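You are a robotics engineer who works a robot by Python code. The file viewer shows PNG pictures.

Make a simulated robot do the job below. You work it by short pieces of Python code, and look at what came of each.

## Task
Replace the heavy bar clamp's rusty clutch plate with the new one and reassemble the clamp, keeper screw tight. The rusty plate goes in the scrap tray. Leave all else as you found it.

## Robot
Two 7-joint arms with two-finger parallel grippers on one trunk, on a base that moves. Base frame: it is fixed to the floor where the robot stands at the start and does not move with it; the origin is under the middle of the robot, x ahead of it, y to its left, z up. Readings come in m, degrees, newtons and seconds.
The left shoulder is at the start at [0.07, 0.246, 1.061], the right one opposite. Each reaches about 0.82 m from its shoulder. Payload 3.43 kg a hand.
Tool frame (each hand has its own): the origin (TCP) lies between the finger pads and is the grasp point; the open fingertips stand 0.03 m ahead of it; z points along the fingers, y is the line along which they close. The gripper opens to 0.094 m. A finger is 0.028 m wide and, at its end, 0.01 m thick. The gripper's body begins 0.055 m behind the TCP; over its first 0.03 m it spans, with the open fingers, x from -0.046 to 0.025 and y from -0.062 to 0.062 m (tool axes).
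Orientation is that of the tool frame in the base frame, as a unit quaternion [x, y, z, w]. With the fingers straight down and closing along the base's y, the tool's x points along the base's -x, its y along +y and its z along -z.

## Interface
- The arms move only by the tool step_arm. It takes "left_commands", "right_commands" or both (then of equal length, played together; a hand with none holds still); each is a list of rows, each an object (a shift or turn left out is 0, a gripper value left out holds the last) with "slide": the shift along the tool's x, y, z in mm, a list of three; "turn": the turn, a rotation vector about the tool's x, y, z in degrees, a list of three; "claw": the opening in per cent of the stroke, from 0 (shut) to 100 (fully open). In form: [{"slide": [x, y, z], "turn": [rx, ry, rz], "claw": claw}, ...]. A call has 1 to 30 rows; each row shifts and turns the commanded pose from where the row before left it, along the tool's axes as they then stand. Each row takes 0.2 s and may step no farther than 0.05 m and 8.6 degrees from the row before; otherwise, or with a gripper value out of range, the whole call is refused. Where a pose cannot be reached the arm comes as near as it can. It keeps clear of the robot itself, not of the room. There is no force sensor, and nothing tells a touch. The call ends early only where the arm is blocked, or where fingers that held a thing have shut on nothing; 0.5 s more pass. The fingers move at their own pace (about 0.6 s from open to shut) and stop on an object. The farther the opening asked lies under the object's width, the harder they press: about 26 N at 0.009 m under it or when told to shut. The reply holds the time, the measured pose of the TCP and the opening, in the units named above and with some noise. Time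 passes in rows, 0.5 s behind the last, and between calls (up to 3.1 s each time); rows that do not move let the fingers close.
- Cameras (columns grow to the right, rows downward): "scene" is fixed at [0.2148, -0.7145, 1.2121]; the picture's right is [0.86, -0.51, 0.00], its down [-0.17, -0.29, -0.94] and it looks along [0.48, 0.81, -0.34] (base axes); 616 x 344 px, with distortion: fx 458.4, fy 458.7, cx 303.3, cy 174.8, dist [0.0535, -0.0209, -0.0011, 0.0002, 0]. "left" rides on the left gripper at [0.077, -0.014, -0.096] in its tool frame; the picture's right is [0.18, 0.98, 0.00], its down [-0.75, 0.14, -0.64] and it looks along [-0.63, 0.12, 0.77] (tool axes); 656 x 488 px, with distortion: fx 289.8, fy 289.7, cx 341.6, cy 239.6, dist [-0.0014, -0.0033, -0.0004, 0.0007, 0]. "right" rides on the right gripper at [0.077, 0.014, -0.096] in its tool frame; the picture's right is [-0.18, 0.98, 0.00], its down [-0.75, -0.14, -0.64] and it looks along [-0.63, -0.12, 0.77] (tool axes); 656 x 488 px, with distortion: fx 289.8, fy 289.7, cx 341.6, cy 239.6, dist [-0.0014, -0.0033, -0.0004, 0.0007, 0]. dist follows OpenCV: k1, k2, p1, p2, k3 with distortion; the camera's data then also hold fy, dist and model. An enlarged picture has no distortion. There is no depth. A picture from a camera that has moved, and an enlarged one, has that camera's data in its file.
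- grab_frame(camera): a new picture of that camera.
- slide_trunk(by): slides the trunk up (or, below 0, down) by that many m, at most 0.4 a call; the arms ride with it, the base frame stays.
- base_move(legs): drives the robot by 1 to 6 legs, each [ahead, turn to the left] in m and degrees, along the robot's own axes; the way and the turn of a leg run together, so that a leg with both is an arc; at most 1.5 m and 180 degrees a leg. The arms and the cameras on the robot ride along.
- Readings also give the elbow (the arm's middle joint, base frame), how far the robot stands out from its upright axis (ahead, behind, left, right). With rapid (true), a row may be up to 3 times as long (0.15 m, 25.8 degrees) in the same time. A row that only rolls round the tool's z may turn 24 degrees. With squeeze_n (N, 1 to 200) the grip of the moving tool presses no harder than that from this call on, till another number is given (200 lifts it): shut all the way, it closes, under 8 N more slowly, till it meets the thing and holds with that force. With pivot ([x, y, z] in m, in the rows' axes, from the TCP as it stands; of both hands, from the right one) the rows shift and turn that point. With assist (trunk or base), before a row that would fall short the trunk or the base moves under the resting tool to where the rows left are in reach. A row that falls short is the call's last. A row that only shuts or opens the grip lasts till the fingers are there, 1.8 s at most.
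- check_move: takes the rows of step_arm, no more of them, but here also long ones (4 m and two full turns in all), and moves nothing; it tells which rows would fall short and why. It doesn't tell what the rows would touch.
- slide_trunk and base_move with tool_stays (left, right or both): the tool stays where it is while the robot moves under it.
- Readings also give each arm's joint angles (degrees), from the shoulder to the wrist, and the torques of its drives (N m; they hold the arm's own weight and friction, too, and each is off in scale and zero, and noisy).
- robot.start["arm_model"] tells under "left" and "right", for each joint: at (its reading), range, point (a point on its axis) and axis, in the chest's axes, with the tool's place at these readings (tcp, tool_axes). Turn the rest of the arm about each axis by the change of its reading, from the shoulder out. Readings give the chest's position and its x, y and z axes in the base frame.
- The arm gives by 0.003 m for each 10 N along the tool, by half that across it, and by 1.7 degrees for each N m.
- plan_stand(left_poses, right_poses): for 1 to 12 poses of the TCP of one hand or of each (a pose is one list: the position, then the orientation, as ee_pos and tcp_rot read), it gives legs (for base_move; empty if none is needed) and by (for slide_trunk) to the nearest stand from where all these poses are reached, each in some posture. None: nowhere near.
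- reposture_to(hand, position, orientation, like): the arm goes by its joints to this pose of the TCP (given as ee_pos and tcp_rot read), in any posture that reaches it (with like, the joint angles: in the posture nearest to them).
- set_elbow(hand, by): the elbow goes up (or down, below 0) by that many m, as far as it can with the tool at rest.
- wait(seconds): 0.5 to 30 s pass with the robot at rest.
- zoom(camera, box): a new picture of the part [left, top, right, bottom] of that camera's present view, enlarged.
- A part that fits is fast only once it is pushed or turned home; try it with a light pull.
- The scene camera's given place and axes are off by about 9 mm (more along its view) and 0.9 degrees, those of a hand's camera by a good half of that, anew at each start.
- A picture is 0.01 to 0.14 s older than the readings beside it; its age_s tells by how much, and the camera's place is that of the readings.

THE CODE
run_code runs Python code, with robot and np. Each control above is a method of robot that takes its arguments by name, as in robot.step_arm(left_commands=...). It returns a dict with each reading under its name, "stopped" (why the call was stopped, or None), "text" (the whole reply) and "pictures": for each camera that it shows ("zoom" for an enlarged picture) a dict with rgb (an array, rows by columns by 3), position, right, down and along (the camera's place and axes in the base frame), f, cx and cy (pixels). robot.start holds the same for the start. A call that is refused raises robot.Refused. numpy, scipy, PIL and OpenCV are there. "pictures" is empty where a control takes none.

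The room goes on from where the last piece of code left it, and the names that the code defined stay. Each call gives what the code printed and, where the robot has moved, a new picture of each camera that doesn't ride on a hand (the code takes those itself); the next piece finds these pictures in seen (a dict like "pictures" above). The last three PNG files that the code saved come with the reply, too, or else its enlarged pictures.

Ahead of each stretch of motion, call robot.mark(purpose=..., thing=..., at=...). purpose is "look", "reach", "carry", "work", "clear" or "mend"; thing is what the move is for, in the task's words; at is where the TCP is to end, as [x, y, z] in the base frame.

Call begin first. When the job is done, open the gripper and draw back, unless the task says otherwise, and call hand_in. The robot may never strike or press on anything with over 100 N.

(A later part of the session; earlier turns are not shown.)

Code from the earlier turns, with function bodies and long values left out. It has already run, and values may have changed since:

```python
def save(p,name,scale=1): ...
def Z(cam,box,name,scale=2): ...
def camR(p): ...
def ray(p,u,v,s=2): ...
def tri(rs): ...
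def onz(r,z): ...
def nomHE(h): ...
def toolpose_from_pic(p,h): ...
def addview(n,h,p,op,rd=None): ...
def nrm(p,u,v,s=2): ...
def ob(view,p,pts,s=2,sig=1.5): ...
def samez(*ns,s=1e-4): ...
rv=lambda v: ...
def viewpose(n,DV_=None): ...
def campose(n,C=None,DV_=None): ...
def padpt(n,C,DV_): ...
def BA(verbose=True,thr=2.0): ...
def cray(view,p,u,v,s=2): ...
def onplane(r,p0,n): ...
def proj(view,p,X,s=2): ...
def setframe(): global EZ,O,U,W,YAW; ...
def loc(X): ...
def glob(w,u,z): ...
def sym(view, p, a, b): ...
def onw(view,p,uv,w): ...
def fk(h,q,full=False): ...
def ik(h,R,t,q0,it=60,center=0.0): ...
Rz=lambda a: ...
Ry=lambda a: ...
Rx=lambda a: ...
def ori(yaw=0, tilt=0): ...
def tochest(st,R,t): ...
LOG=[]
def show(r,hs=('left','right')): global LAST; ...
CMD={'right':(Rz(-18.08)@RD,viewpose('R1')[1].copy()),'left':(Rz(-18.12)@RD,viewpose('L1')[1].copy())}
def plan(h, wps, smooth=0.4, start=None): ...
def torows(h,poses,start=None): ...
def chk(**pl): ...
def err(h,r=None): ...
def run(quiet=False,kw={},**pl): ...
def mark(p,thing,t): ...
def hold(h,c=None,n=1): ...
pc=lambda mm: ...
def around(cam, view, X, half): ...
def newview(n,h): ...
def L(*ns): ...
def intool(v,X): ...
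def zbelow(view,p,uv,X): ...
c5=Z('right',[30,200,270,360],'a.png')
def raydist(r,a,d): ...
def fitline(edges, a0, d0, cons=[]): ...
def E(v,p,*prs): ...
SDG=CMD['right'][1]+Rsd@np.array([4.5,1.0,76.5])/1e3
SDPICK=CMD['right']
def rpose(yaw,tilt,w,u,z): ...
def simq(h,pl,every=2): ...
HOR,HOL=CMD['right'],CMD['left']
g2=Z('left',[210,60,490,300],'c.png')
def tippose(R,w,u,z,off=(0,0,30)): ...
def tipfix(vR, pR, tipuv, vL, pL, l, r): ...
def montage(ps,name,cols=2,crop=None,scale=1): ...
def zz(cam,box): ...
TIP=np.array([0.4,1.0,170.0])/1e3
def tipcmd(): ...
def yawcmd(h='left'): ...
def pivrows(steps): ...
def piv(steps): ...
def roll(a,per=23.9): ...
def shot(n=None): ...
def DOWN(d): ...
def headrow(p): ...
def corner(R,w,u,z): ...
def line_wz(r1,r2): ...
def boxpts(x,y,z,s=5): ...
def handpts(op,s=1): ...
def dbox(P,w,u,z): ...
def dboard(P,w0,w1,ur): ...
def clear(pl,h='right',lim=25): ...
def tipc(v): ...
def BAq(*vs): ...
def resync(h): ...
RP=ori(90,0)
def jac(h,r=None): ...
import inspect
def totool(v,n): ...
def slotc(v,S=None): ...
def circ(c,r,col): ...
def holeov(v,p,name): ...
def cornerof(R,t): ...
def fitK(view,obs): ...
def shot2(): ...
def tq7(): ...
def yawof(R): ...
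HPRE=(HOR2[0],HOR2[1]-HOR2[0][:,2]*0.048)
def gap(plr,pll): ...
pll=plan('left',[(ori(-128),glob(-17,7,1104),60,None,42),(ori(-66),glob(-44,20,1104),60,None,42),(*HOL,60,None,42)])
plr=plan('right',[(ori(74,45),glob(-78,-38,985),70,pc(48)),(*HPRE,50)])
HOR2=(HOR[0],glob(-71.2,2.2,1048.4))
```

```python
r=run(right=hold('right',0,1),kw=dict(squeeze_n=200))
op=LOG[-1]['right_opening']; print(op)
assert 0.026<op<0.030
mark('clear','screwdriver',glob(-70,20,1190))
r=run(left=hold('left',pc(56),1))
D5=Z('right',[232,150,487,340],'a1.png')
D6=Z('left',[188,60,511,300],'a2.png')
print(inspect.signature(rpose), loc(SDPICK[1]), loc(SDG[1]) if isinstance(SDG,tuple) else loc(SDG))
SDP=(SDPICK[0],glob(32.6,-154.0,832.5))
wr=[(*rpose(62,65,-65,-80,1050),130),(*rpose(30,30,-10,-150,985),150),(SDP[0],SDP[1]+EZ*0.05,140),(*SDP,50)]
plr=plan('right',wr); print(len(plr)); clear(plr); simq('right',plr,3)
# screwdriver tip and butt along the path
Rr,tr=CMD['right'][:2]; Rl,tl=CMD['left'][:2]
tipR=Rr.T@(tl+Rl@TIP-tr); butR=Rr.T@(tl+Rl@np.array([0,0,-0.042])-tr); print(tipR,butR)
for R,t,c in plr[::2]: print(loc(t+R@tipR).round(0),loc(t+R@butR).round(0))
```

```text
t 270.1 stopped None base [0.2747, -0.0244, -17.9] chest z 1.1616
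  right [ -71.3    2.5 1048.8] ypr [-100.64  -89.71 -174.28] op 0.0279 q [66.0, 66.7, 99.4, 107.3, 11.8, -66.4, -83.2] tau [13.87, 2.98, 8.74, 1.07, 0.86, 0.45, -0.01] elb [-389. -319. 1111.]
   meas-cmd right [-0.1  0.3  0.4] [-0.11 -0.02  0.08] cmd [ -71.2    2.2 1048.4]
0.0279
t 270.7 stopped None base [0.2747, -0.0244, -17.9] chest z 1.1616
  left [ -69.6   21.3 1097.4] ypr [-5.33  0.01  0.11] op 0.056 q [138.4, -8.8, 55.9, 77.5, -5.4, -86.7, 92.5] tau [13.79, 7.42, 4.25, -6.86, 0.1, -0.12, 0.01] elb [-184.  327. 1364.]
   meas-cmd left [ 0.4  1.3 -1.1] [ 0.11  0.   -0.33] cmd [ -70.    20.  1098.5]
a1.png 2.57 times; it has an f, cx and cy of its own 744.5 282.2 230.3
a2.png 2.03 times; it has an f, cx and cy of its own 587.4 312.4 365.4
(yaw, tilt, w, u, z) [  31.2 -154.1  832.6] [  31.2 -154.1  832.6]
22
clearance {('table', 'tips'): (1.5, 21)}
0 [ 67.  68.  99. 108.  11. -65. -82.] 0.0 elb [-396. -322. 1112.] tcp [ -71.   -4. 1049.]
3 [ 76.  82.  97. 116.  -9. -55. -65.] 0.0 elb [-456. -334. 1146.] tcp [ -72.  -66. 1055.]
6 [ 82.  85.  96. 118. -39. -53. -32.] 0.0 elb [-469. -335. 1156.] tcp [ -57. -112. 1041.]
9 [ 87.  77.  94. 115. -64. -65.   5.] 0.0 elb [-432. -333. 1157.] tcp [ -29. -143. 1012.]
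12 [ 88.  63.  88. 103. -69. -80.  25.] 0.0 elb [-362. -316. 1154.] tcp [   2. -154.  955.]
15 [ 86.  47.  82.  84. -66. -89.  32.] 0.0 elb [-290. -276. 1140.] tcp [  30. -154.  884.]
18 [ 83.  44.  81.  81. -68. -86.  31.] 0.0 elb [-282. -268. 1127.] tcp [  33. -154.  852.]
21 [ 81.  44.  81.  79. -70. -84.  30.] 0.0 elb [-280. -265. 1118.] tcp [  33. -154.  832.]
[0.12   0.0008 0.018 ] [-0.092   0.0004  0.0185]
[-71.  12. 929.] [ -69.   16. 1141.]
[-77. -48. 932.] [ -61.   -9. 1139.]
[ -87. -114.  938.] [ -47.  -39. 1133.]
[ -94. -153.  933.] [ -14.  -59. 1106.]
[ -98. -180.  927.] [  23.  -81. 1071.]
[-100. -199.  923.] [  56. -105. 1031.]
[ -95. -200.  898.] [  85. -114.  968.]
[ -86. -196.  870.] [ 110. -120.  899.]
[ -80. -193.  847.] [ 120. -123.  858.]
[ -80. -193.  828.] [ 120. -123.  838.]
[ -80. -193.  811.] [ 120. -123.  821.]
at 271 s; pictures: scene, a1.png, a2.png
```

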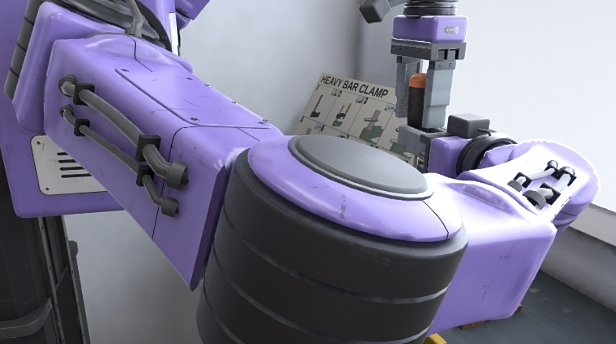

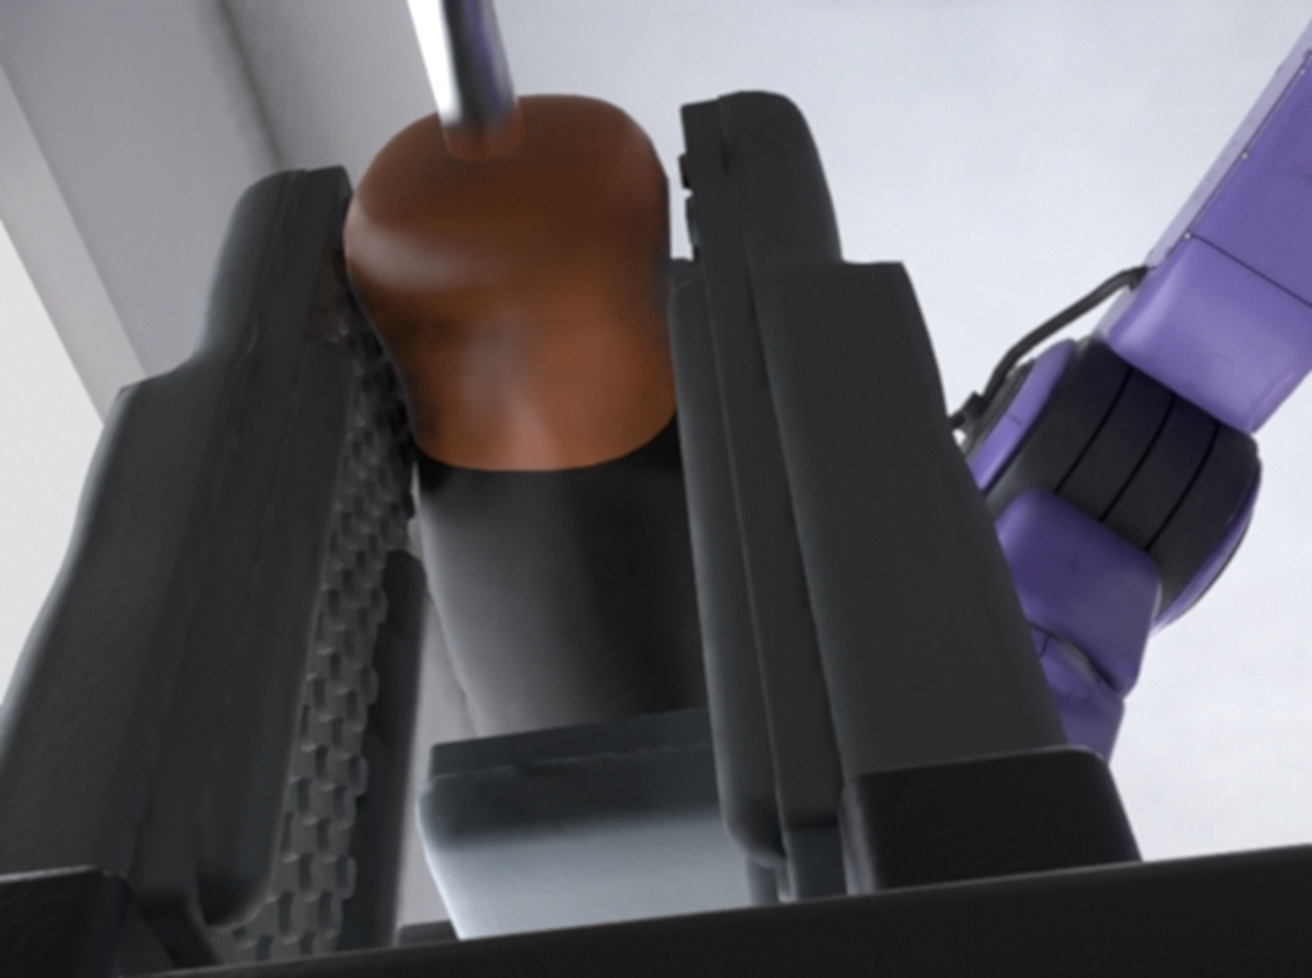

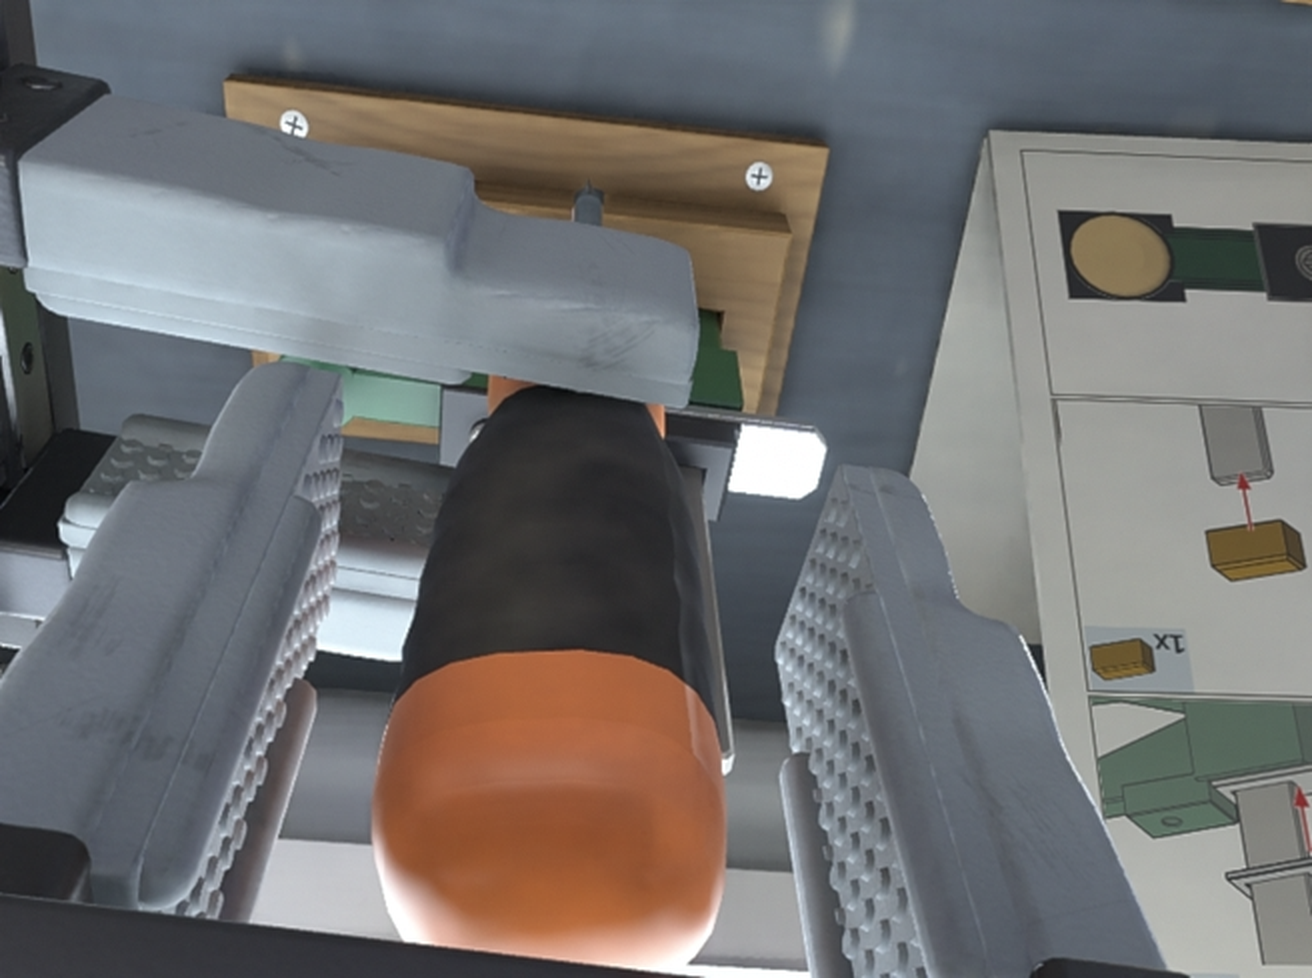

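```python
def sdclear(pl):
    m={}
    for R,t,c in pl:
        for s in np.linspace(0,1,40):
            X=loc(t+R@(tipR*(1-s)+butR*s)); rad=3 if s<0.49 else 16
            d=np.hypot(max(np.hypot(X[0]-2.5,X[1]+49)-12,0),max(X[2]-1011,0))-rad
            m['handle']=min(m.get('handle',1e9),d)
    print(m)
wr=[(*rpose(68,68,-50,-70,1055),130),(*rpose(40,40,0,-140,1020),150),(SDP[0],SDP[1]+EZ*0.06,150),(SDP[0],SDP[1]+EZ*0.002,60)]
plr=plan('right',wr); print(len(plr)); clear(plr); sdclear(plr); simq('right',plr,2)
wl=[(HOL[0],glob(-70,21,1192),130),(ori(-8),glob(0,120,1200),200),(ori(-12),glob(73,199,1180),150)]
pll=plan('left',wl); print(len(pll)); clear(pll,'left'); simq('left',pll,2)
```

```text
21
clearance {('table', 'tips'): (3.5, 20)}
{'handle': np.float64(38.72962474690553)}
0 [ 67.  68.  99. 108.  11. -66. -82.] 0.0 elb [-395. -322. 1112.] tcp [ -70.   -4. 1049.]
2 [ 73.  76.  98. 111.  -1. -61. -71.] 0.0 elb [-425. -331. 1135.] tcp [ -63.  -46. 1056.]
4 [ 80.  80.  96. 112. -17. -58. -55.] 0.0 elb [-447. -334. 1151.] tcp [ -52.  -89. 1059.]
6 [ 86.  80.  94. 112. -37. -57. -33.] 0.0 elb [-444. -334. 1157.] tcp [ -34. -115. 1049.]
8 [ 91.  77.  92. 111. -54. -61. -10.] 0.0 elb [-428. -333. 1162.] tcp [ -15. -140. 1037.]
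10 [ 92.  69.  87. 106. -63. -70.   9.] 0.0 elb [-390. -325. 1164.] tcp [   2. -149.  998.]
12 [ 92.  58.  82.  97. -65. -79.  22.] 0.0 elb [-338. -306. 1163.] tcp [  17. -152.  945.]
14 [ 91.  47.  77.  85. -63. -87.  31.] 0.0 elb [-290. -276. 1157.] tcp [  31. -154.  896.]
16 [ 88.  45.  76.  82. -65. -85.  31.] 0.0 elb [-281. -269. 1147.] tcp [  33. -154.  869.]
18 [ 86.  44.  75.  80. -67. -82.  29.] 0.0 elb [-278. -266. 1137.] tcp [  33. -154.  846.]
20 [ 85.  43.  75.  79. -68. -81.  29.] 0.0 elb [-277. -264. 1132.] tcp [  33. -154.  834.]
13
clearance {}
0 [139.  -9.  56.  76.  -4. -88.  93.] 0.0 elb [-184.  329. 1361.] tcp [ -70.   20. 1105.]
2 [141.  -9.  58.  72.   1. -96.  95.] 0.0 elb [-193.  331. 1370.] tcp [ -70.   20. 1147.]
4 [ 143.   -8.   59.   68.    5. -104.   96.] 0.0 elb [-197.  339. 1377.] tcp [ -63.   31. 1188.]
6 [ 143.    1.   57.   72.    2. -105.   90.] 0.0 elb [-184.  382. 1382.] tcp [ -24.   87. 1197.]
8 [ 141.    8.   54.   74.   -2. -106.   84.] 0.0 elb [-170.  417. 1376.] tcp [  17.  138. 1195.]
10 [ 139.   13.   53.   73.   -5. -107.   77.] 0.0 elb [-157.  440. 1364.] tcp [  54.  179. 1185.]
12 [ 137.   15.   52.   72.   -7. -107.   74.] 0.0 elb [-150.  449. 1357.] tcp [  73.  199. 1180.]
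at 271 s; pictures: none, as the robot has not moved
```

```python
plr2=hold('right',None,5)+plr
chk(right=plr2,left=pll)
mark('carry','screwdriver',SDP[1])
r=run(right=plr2,left=pll)
newview('R64','right'); newview('L10','left')
E1=Z('right',[191,0,488,221],'a1.png')
E2=Z('left',[0,0,207,154],'a2.png')
E3=Z('scene',[480,230,616,344],'a3.png')
```

```text
26 rows: every row is in reach
t 276.3 stopped None base [0.2747, -0.0244, -17.9] chest z 1.1562
  right [  33.7 -153.9  837.7] ypr [19.59 -2.89  0.01] op 0.0278 q [87.0, 42.5, 72.8, 79.3, -66.0, -80.2, 28.4] tau [18.96, 0.56, 8.21, -0.26, -0.06, 0.13, -0.04] elb [-276. -263. 1136.]
  left [  73.3  199.4 1178.7] ypr [-12.15  -0.15  -0.21] op 0.056 q [138.3, 15.5, 50.9, 72.3, -6.1, -106.7, 72.9] tau [16.54, 1.66, 5.52, -5.91, 0.05, -0.06, 0.02] elb [-154.  448. 1357.]
   meas-cmd right [1.1 0.1 3.2] [-0.03  0.11  0.09] cmd [  32.6 -154.   834.5]
   meas-cmd left [ 0.3  0.4 -1.3] [-0.23 -0.1  -0.15] cmd [  73.  199. 1180.]
   pic-cmd R64 [0.9 0.5 3.6] [-0.03  0.31  0.12]
   pic-cmd L10 [ 0.5 -0.1 -2. ] [-0.07  0.11 -0.07]
a1.png 2.20 times; it has an f, cx and cy of its own 637.6 333.2 529.4
a2.png 3.07 times; it has an f, cx and cy of its own 888.3 1069.3 749.9
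a3.png 3.07 times; it has an f, cx and cy of its own 1408.3 -331.8 -166.9
at 276 s; pictures: scene, a1.png, a2.png, a3.png
```

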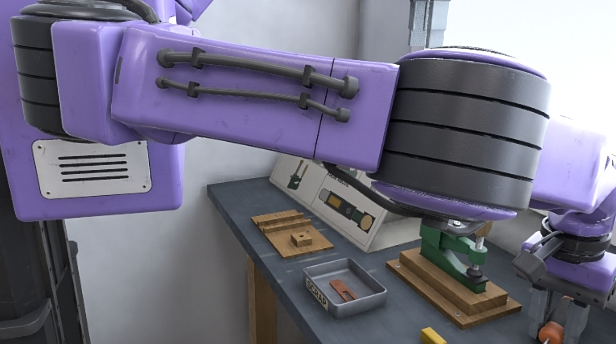

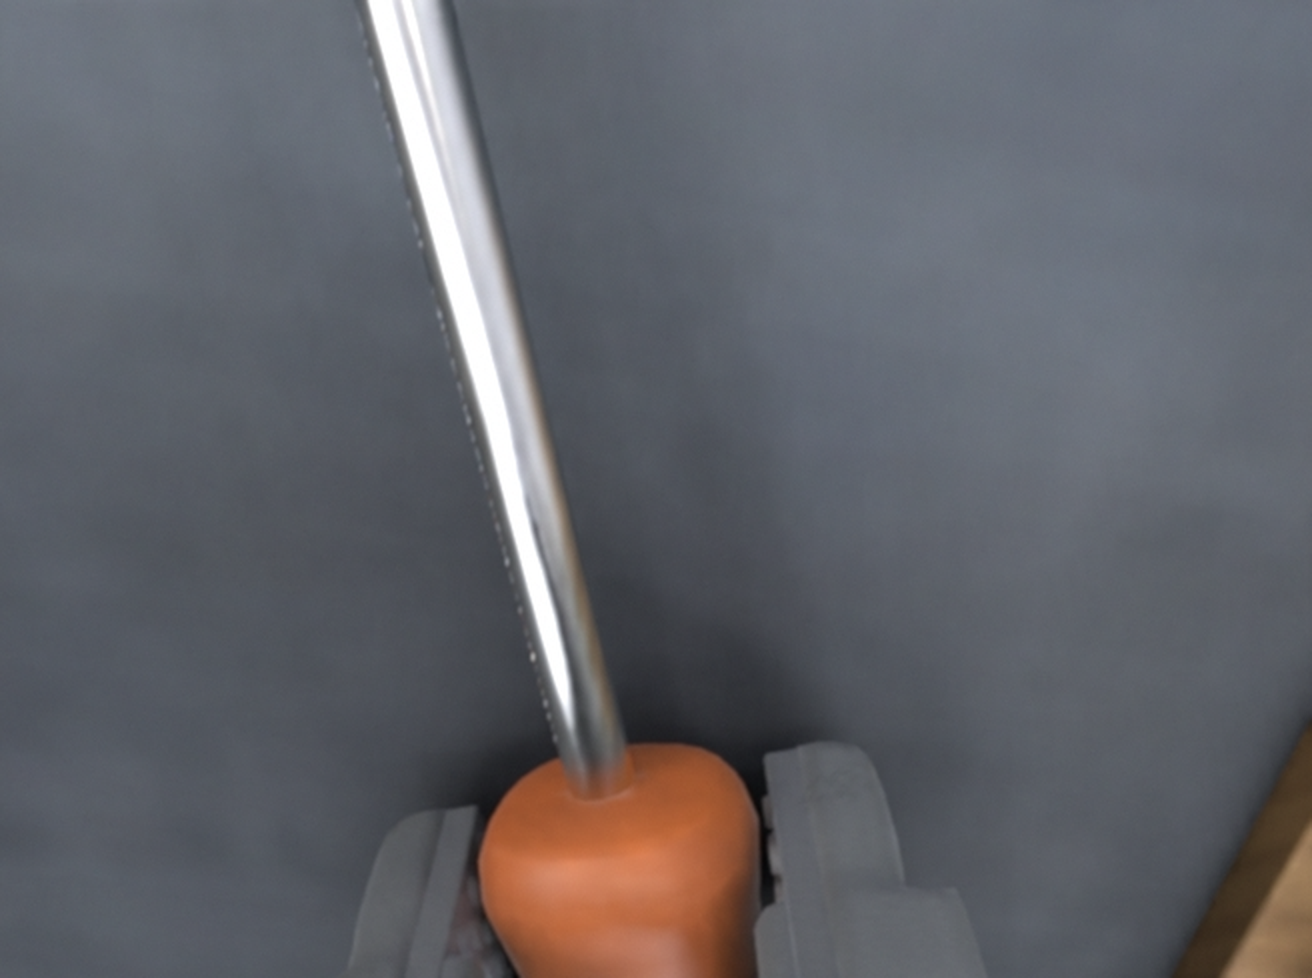

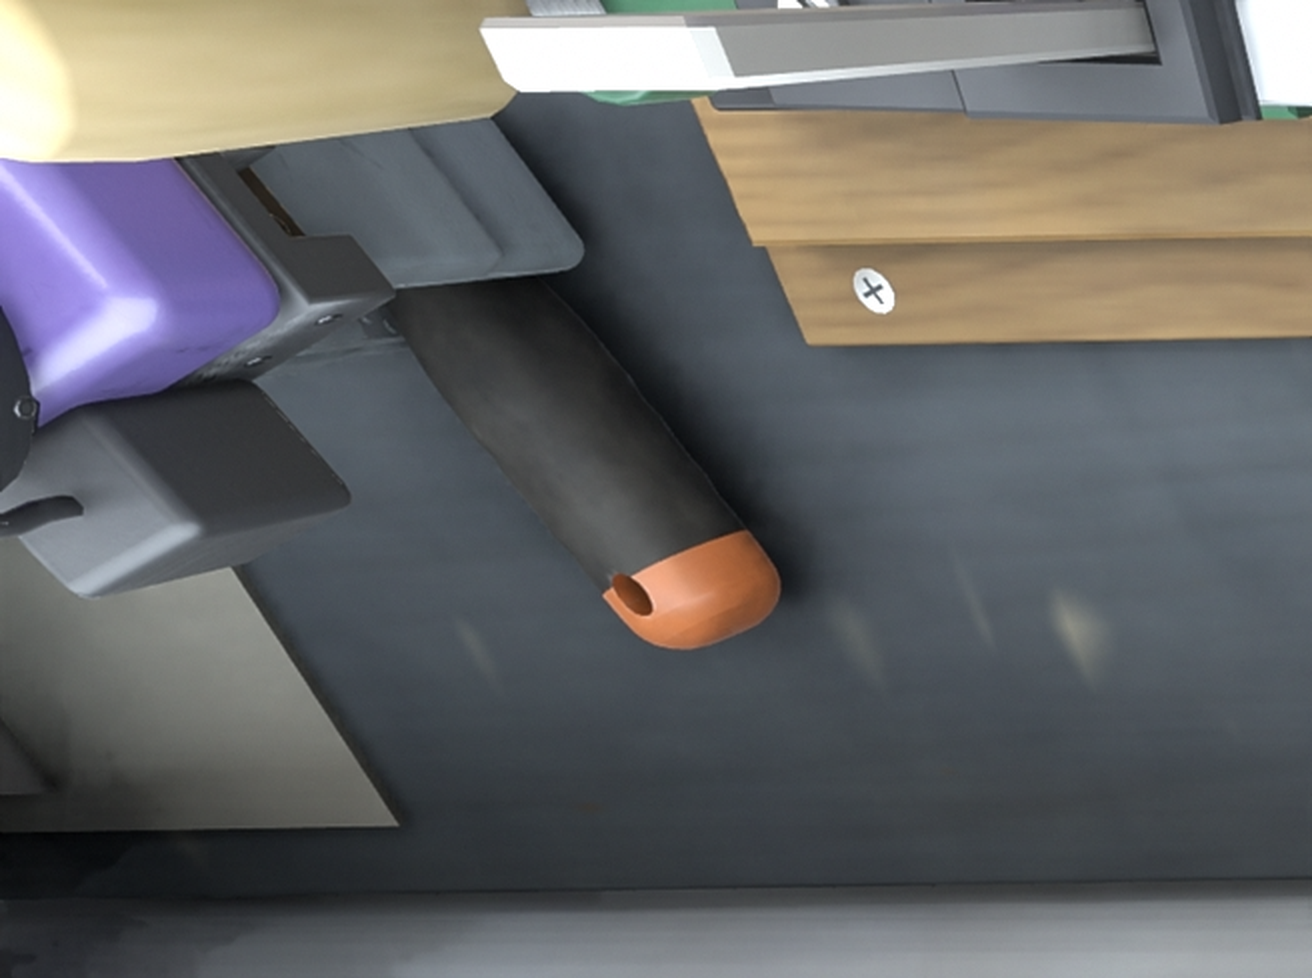

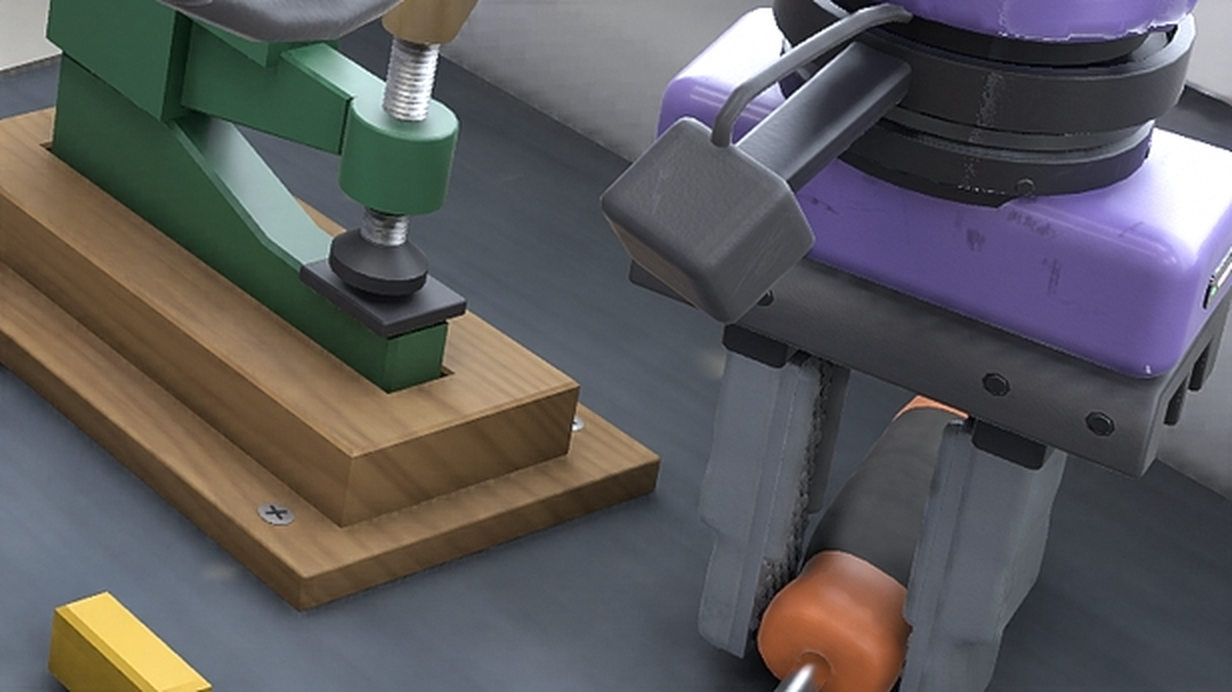

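```python
r=run(right=plan('right',[(SDP[0],glob(32.3,-154,828.9),14)]))
newview('R65','right')
E4=Z('left',[0,0,207,154],'a2.png')
E5=Z('scene',[480,230,616,344],'a3.png')
```

```text
t 277.5 stopped None base [0.2747, -0.0244, -17.9] chest z 1.1563
  right [  33.4 -154.2  832.5] ypr [19.37 -2.99 -0.11] op 0.0278 q [86.6, 42.3, 72.5, 78.9, -66.5, -79.4, 28.0] tau [17.52, 0.66, 7.54, -0.09, -0.1, 0.22, 0.0] elb [-276. -267. 1135.]
   meas-cmd right [ 1.1 -0.2  3.6] [-0.11 -0.02 -0.14] cmd [  32.3 -154.   828.9]
   pic-cmd R65 [0.9 0.2 3.7] [-0.01  0.05  0.01]
a2.png 3.07 times; it has an f, cx and cy of its own 888.3 1069.3 749.9
a3.png 3.07 times; it has an f, cx and cy of its own 1408.3 -331.8 -166.9
at 278 s; pictures: scene, a2.png, a3.png
```

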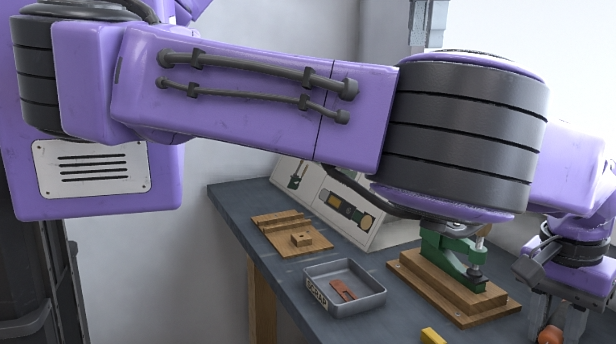

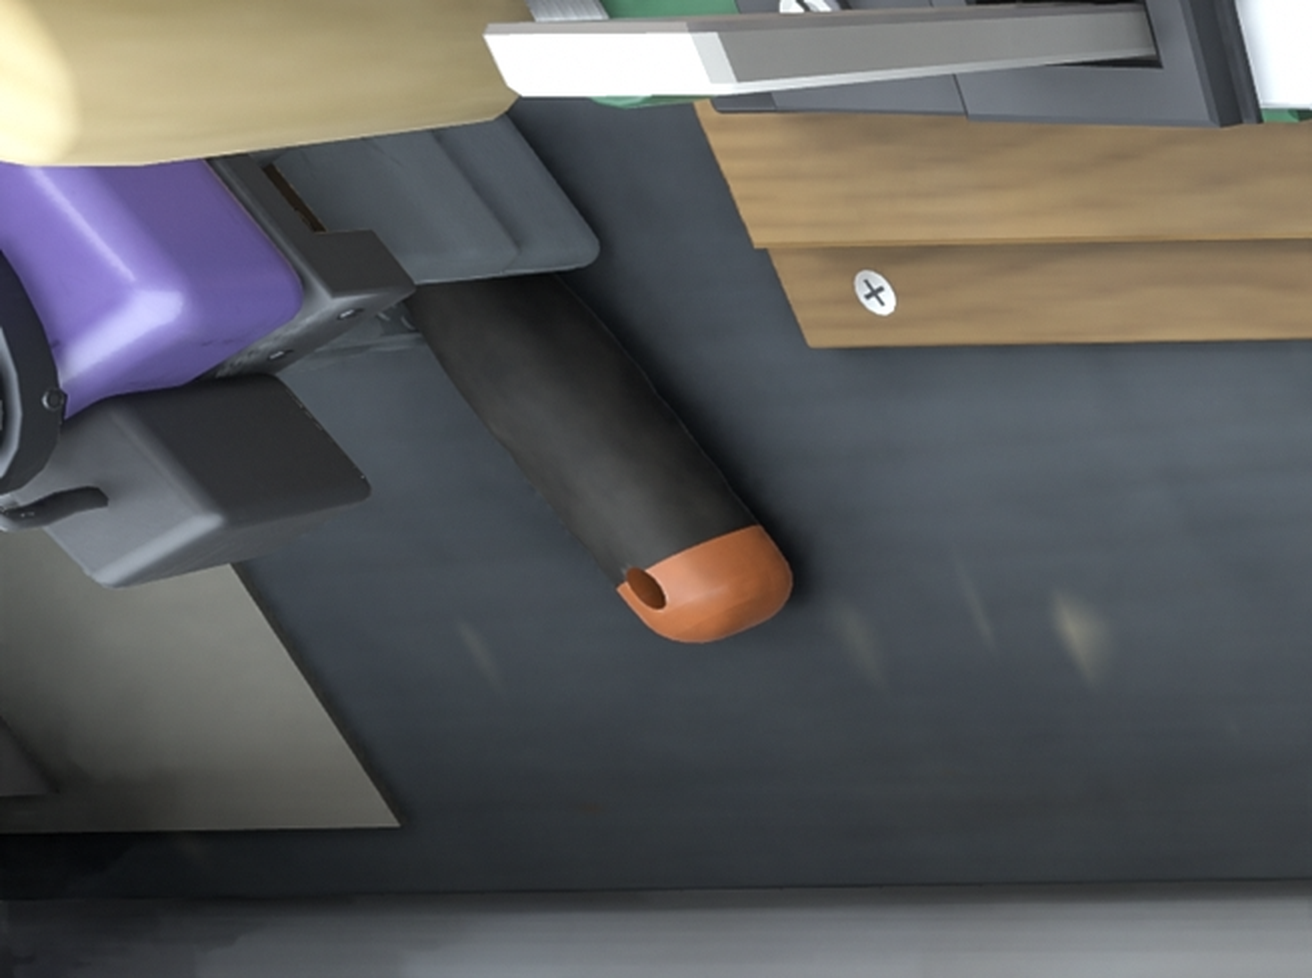

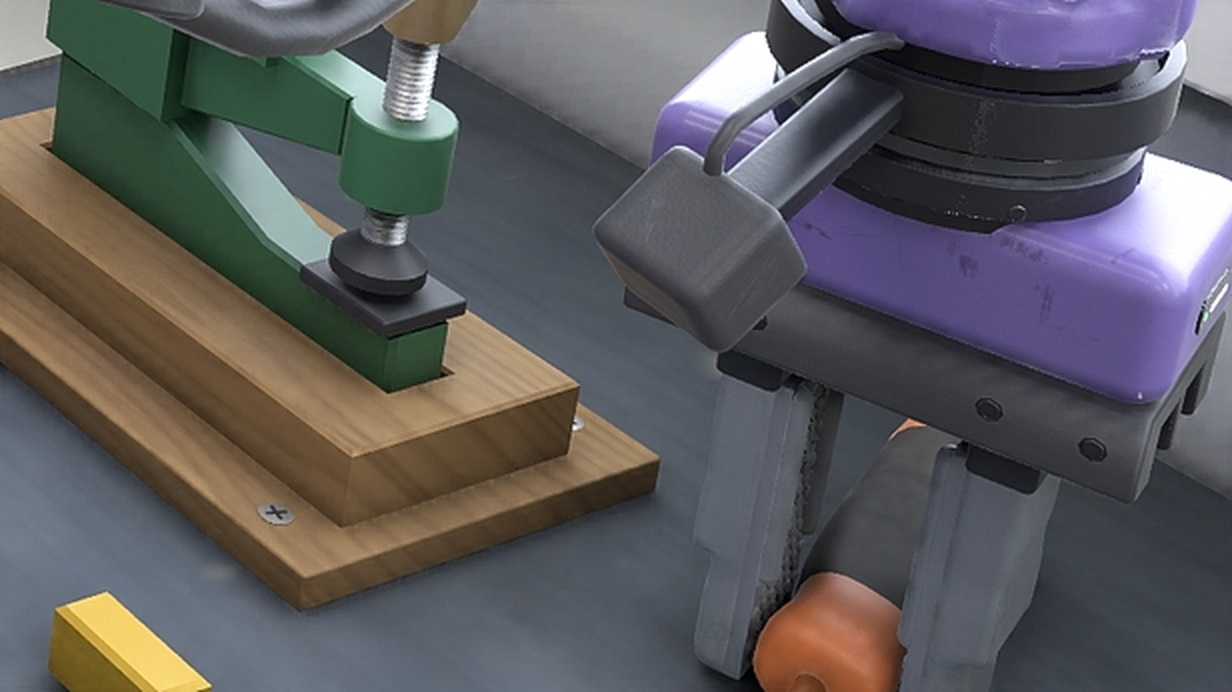

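```python
mark('clear','screwdriver',glob(30,-154,880))
r=run(right=hold('right',pc(44),1))
E4=Z('left',[0,0,207,154],'a2.png')
CP=(RP,glob(-110.3,-95.0,831.5))
wr=[(SDP[0],glob(31,-154,872),90),(ori(55),glob(-55,-135,892),160,pc(32)),(RP,glob(-110.3,-96,868),130),(*CP,60)]
plr=plan('right',wr); print(len(plr)); clear(plr); simq('right',plr,3); chk(right=plr)
for n in ('c0','c1','c2','c3','c4','c5','b5','z11'):
    p=globals().get(n)
    if isinstance(p,dict): print(n,p['rgb'].shape,p['f'],p['cx'],p['cy'],loc(np.array(p['position'])).round(0))
montage([globals()[n] for n in ('c0','c1','c2','c3','c4','c5','b5','z11') if isinstance(globals().get(n),dict)][:6],'b1.png',cols=2)
```

```text
t 278.2 stopped None base [0.2747, -0.0244, -17.9] chest z 1.1562
  right [  32.7 -154.7  831.3] ypr [19.48 -3.13  0.1 ] op 0.0443 q [86.5, 42.3, 72.4, 79.0, -66.6, -79.1, 28.0] tau [17.78, -0.34, 7.89, -0.51, 0.14, 0.07, 0.01] elb [-274. -263. 1134.]
   meas-cmd right [ 0.4 -0.7  2.4] [ 0.14 -0.09 -0.02] cmd [  32.3 -154.   828.9]
a2.png 3.07 times; it has an f, cx and cy of its own 888.3 1069.3 749.9
17
clearance {('table', 'tips'): (1.2, 16), ('cap', 'tips'): (8.7, 14), ('cap', 'fing'): (11.5, 16)}
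0 [ 87.  43.  72.  79. -67. -79.  28.] 0.0 elb [-275. -263. 1137.] tcp [  32. -154.  833.]
3 [ 91.  46.  73.  85. -64. -84.  28.] 0.0 elb [-287. -274. 1155.] tcp [  21. -152.  873.]
6 [ 93.  54.  73. 100. -65. -89.  14.] 0.0 elb [-321. -297. 1161.] tcp [ -33. -140.  887.]
9 [ 92.  59.  74. 111. -68. -90.  -2.] 0.0 elb [-342. -308. 1157.] tcp [ -77. -120.  882.]
12 [ 89.  60.  73. 118. -73. -89. -16.] 0.0 elb [-350. -311. 1148.] tcp [-108.  -97.  864.]
15 [ 85.  59.  72. 116. -78. -85. -18.] 0.0 elb [-345. -308. 1136.] tcp [-110.  -95.  834.]
16 [ 85.  59.  72. 116. -78. -85. -18.] 0.0 elb [-344. -308. 1135.] tcp [-110.  -95.  832.]
17 rows: every row is in reach
c0 (346, 616, 3) 2792.7 -585.1 380.7 [-472. -482. 1212.]
c1 (346, 616, 3) 2792.7 -585.1 380.7 [-472. -482. 1212.]
c2 (346, 616, 3) 2796.6 -586.5 -80.5 [-472. -482. 1212.]
c3 (489, 656, 3) 1348.3 335.5 510.0 [-124. -173.  929.]
c4 (346, 616, 3) 2792.7 -585.1 380.7 [-472. -482. 1212.]
c5 (489, 656, 3) 781.2 849.1 133.8 [-124. -173.  929.]
b5 (346, 616, 3) 2792.7 -585.1 453.1 [-472. -482. 1212.]
z11 (346, 616, 3) 2796.6 -646.3 302.3 [-472. -482. 1212.]
at 278 s; pictures: scene, a2.png, b1.png
```

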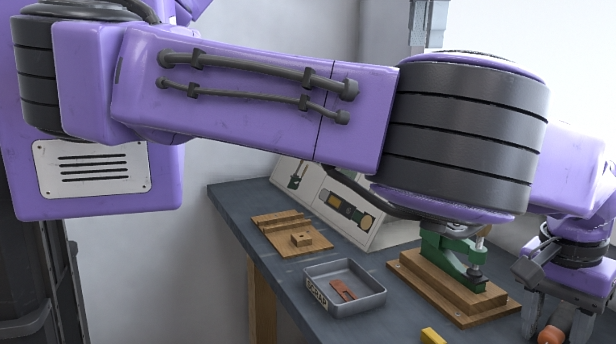

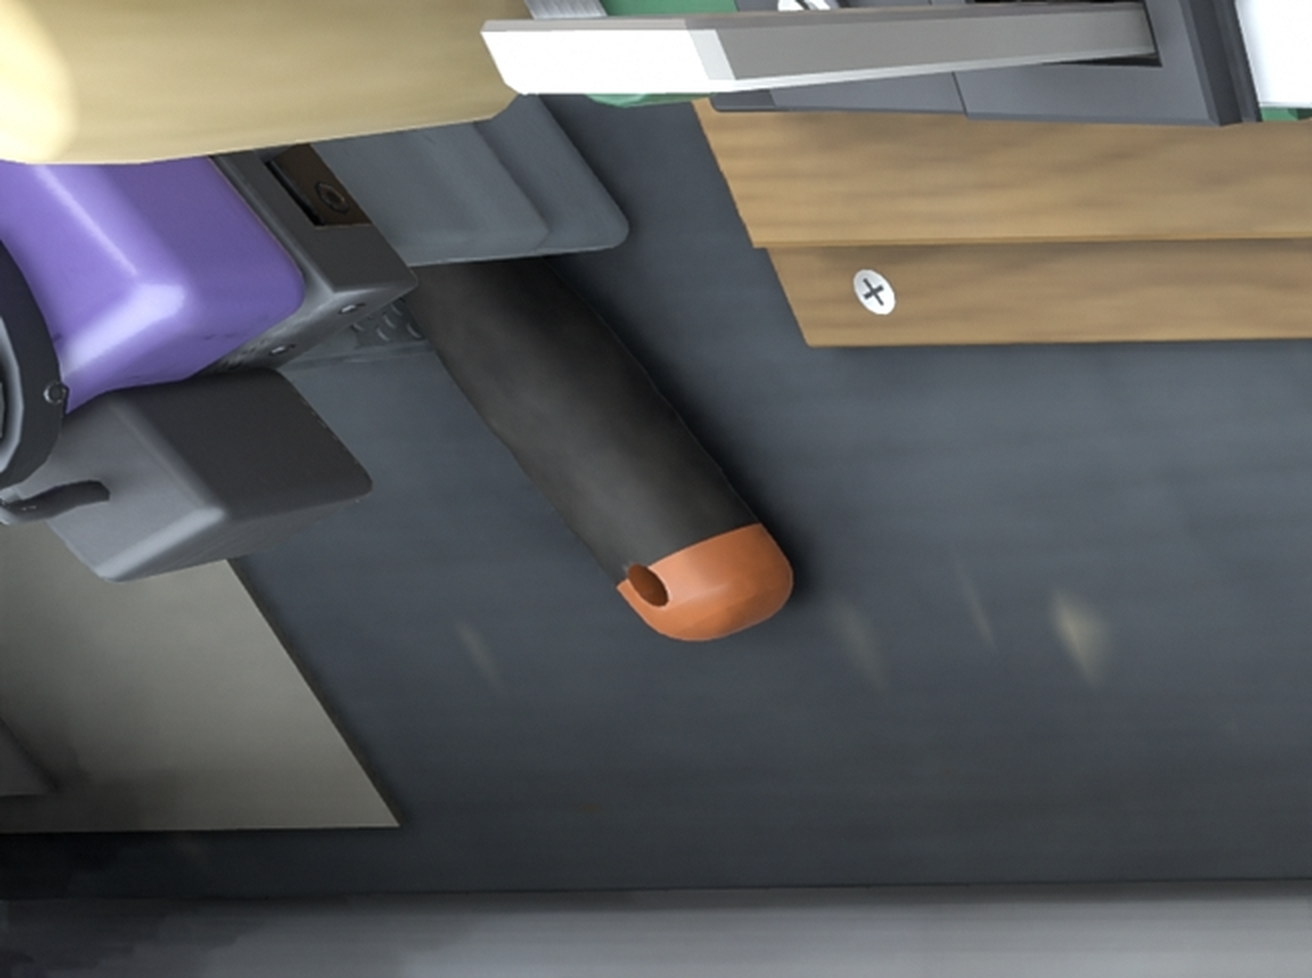

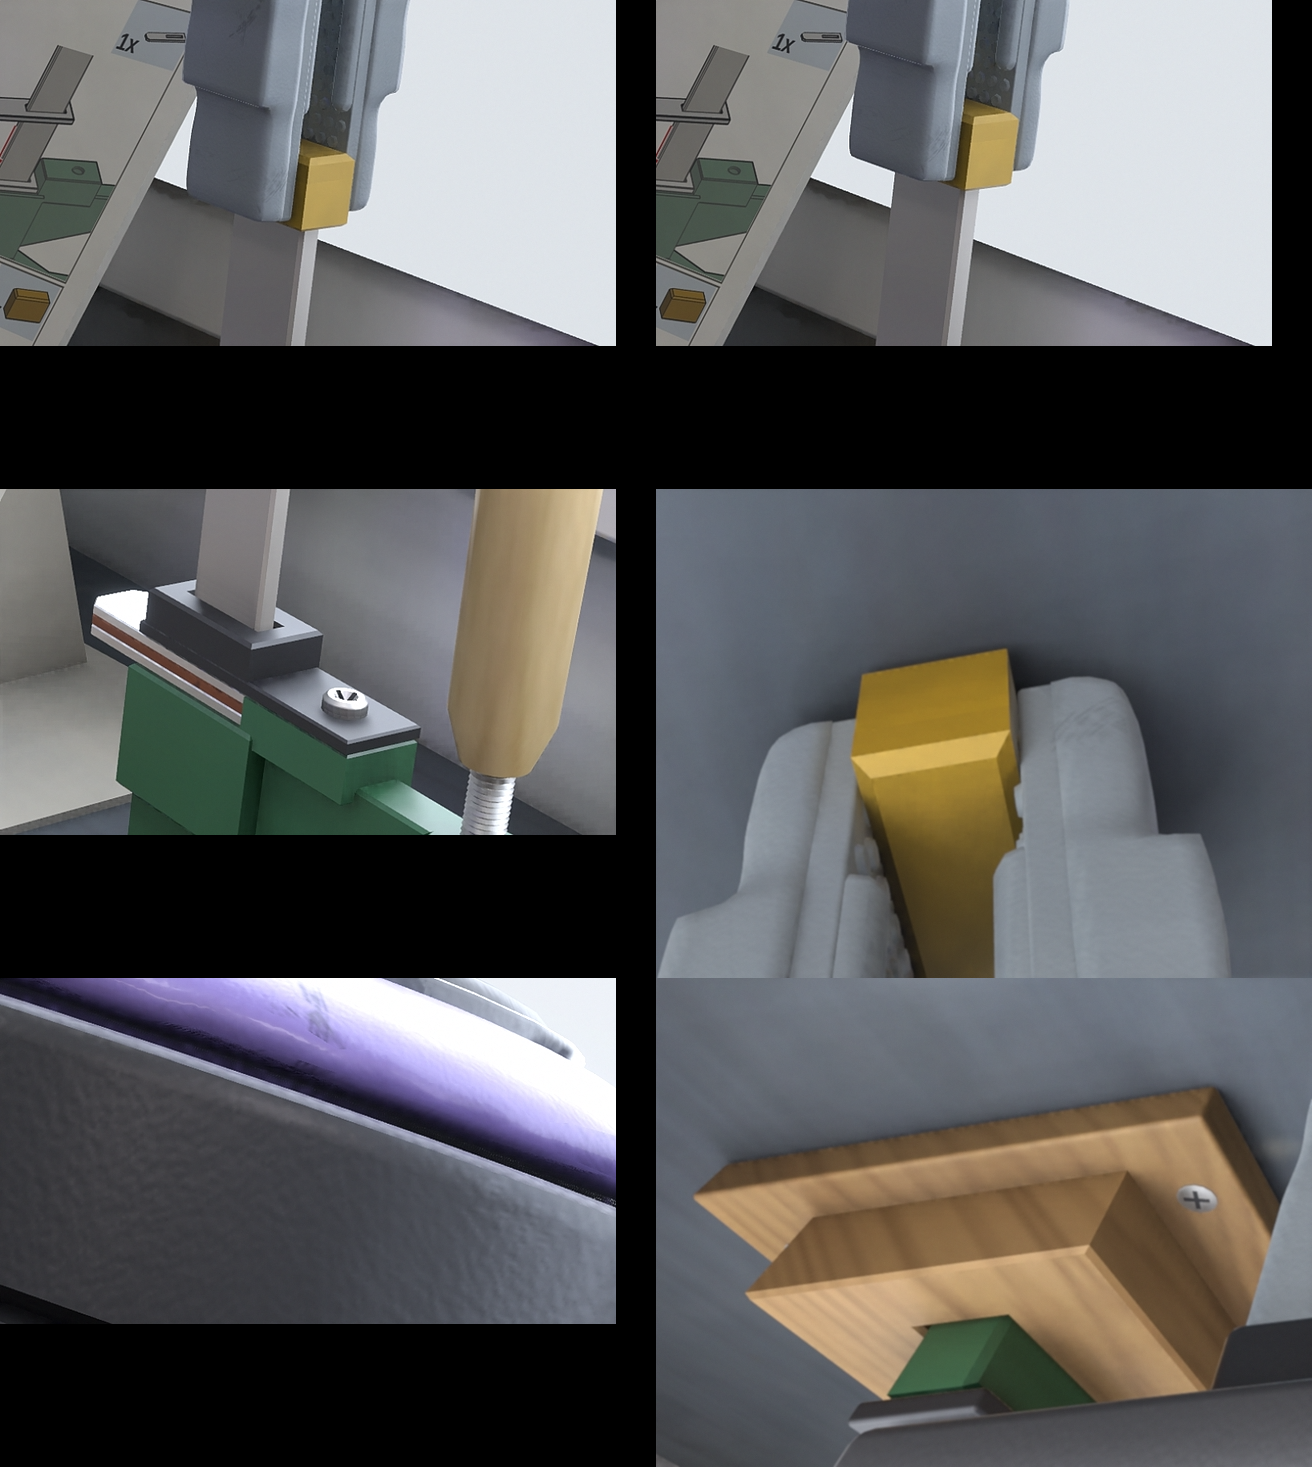

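```python
mark('reach','end cap',glob(-110,-95,833))
r=run(right=plr)
newview('R66','right')
F1=Z('right',[270,130,410,235],'a1.png')
F2=Z('right',[26,190,270,372],'a2.png')
save(c5,'a3.png',2)
```

```text
t 282.0 stopped None base [0.2747, -0.0244, -17.9] chest z 1.1562
  right [-110.4  -96.5  832.5] ypr [89.94  0.16 -0.01] op 0.0322 q [86.2, 58.6, 71.3, 115.9, -77.2, -84.9, -17.8] tau [13.25, 0.06, 7.84, 1.3, -0.03, 0.08, 0.07] elb [-345. -308. 1135.]
   meas-cmd right [-0.1 -1.5  1. ] [-0.16 -0.01 -0.06] cmd [-110.3  -95.   831.5]
   pic-cmd R66 [-0.7 -2.2  0.7] [-0.33  0.18 -0.03]
a1.png 4.65 times; it has an f, cx and cy of its own 1348.3 335.5 510.0
a2.png 2.65 times; it has an f, cx and cy of its own 767.6 845.7 132.8
at 282 s; pictures: scene, a1.png, a2.png, a3.png
```

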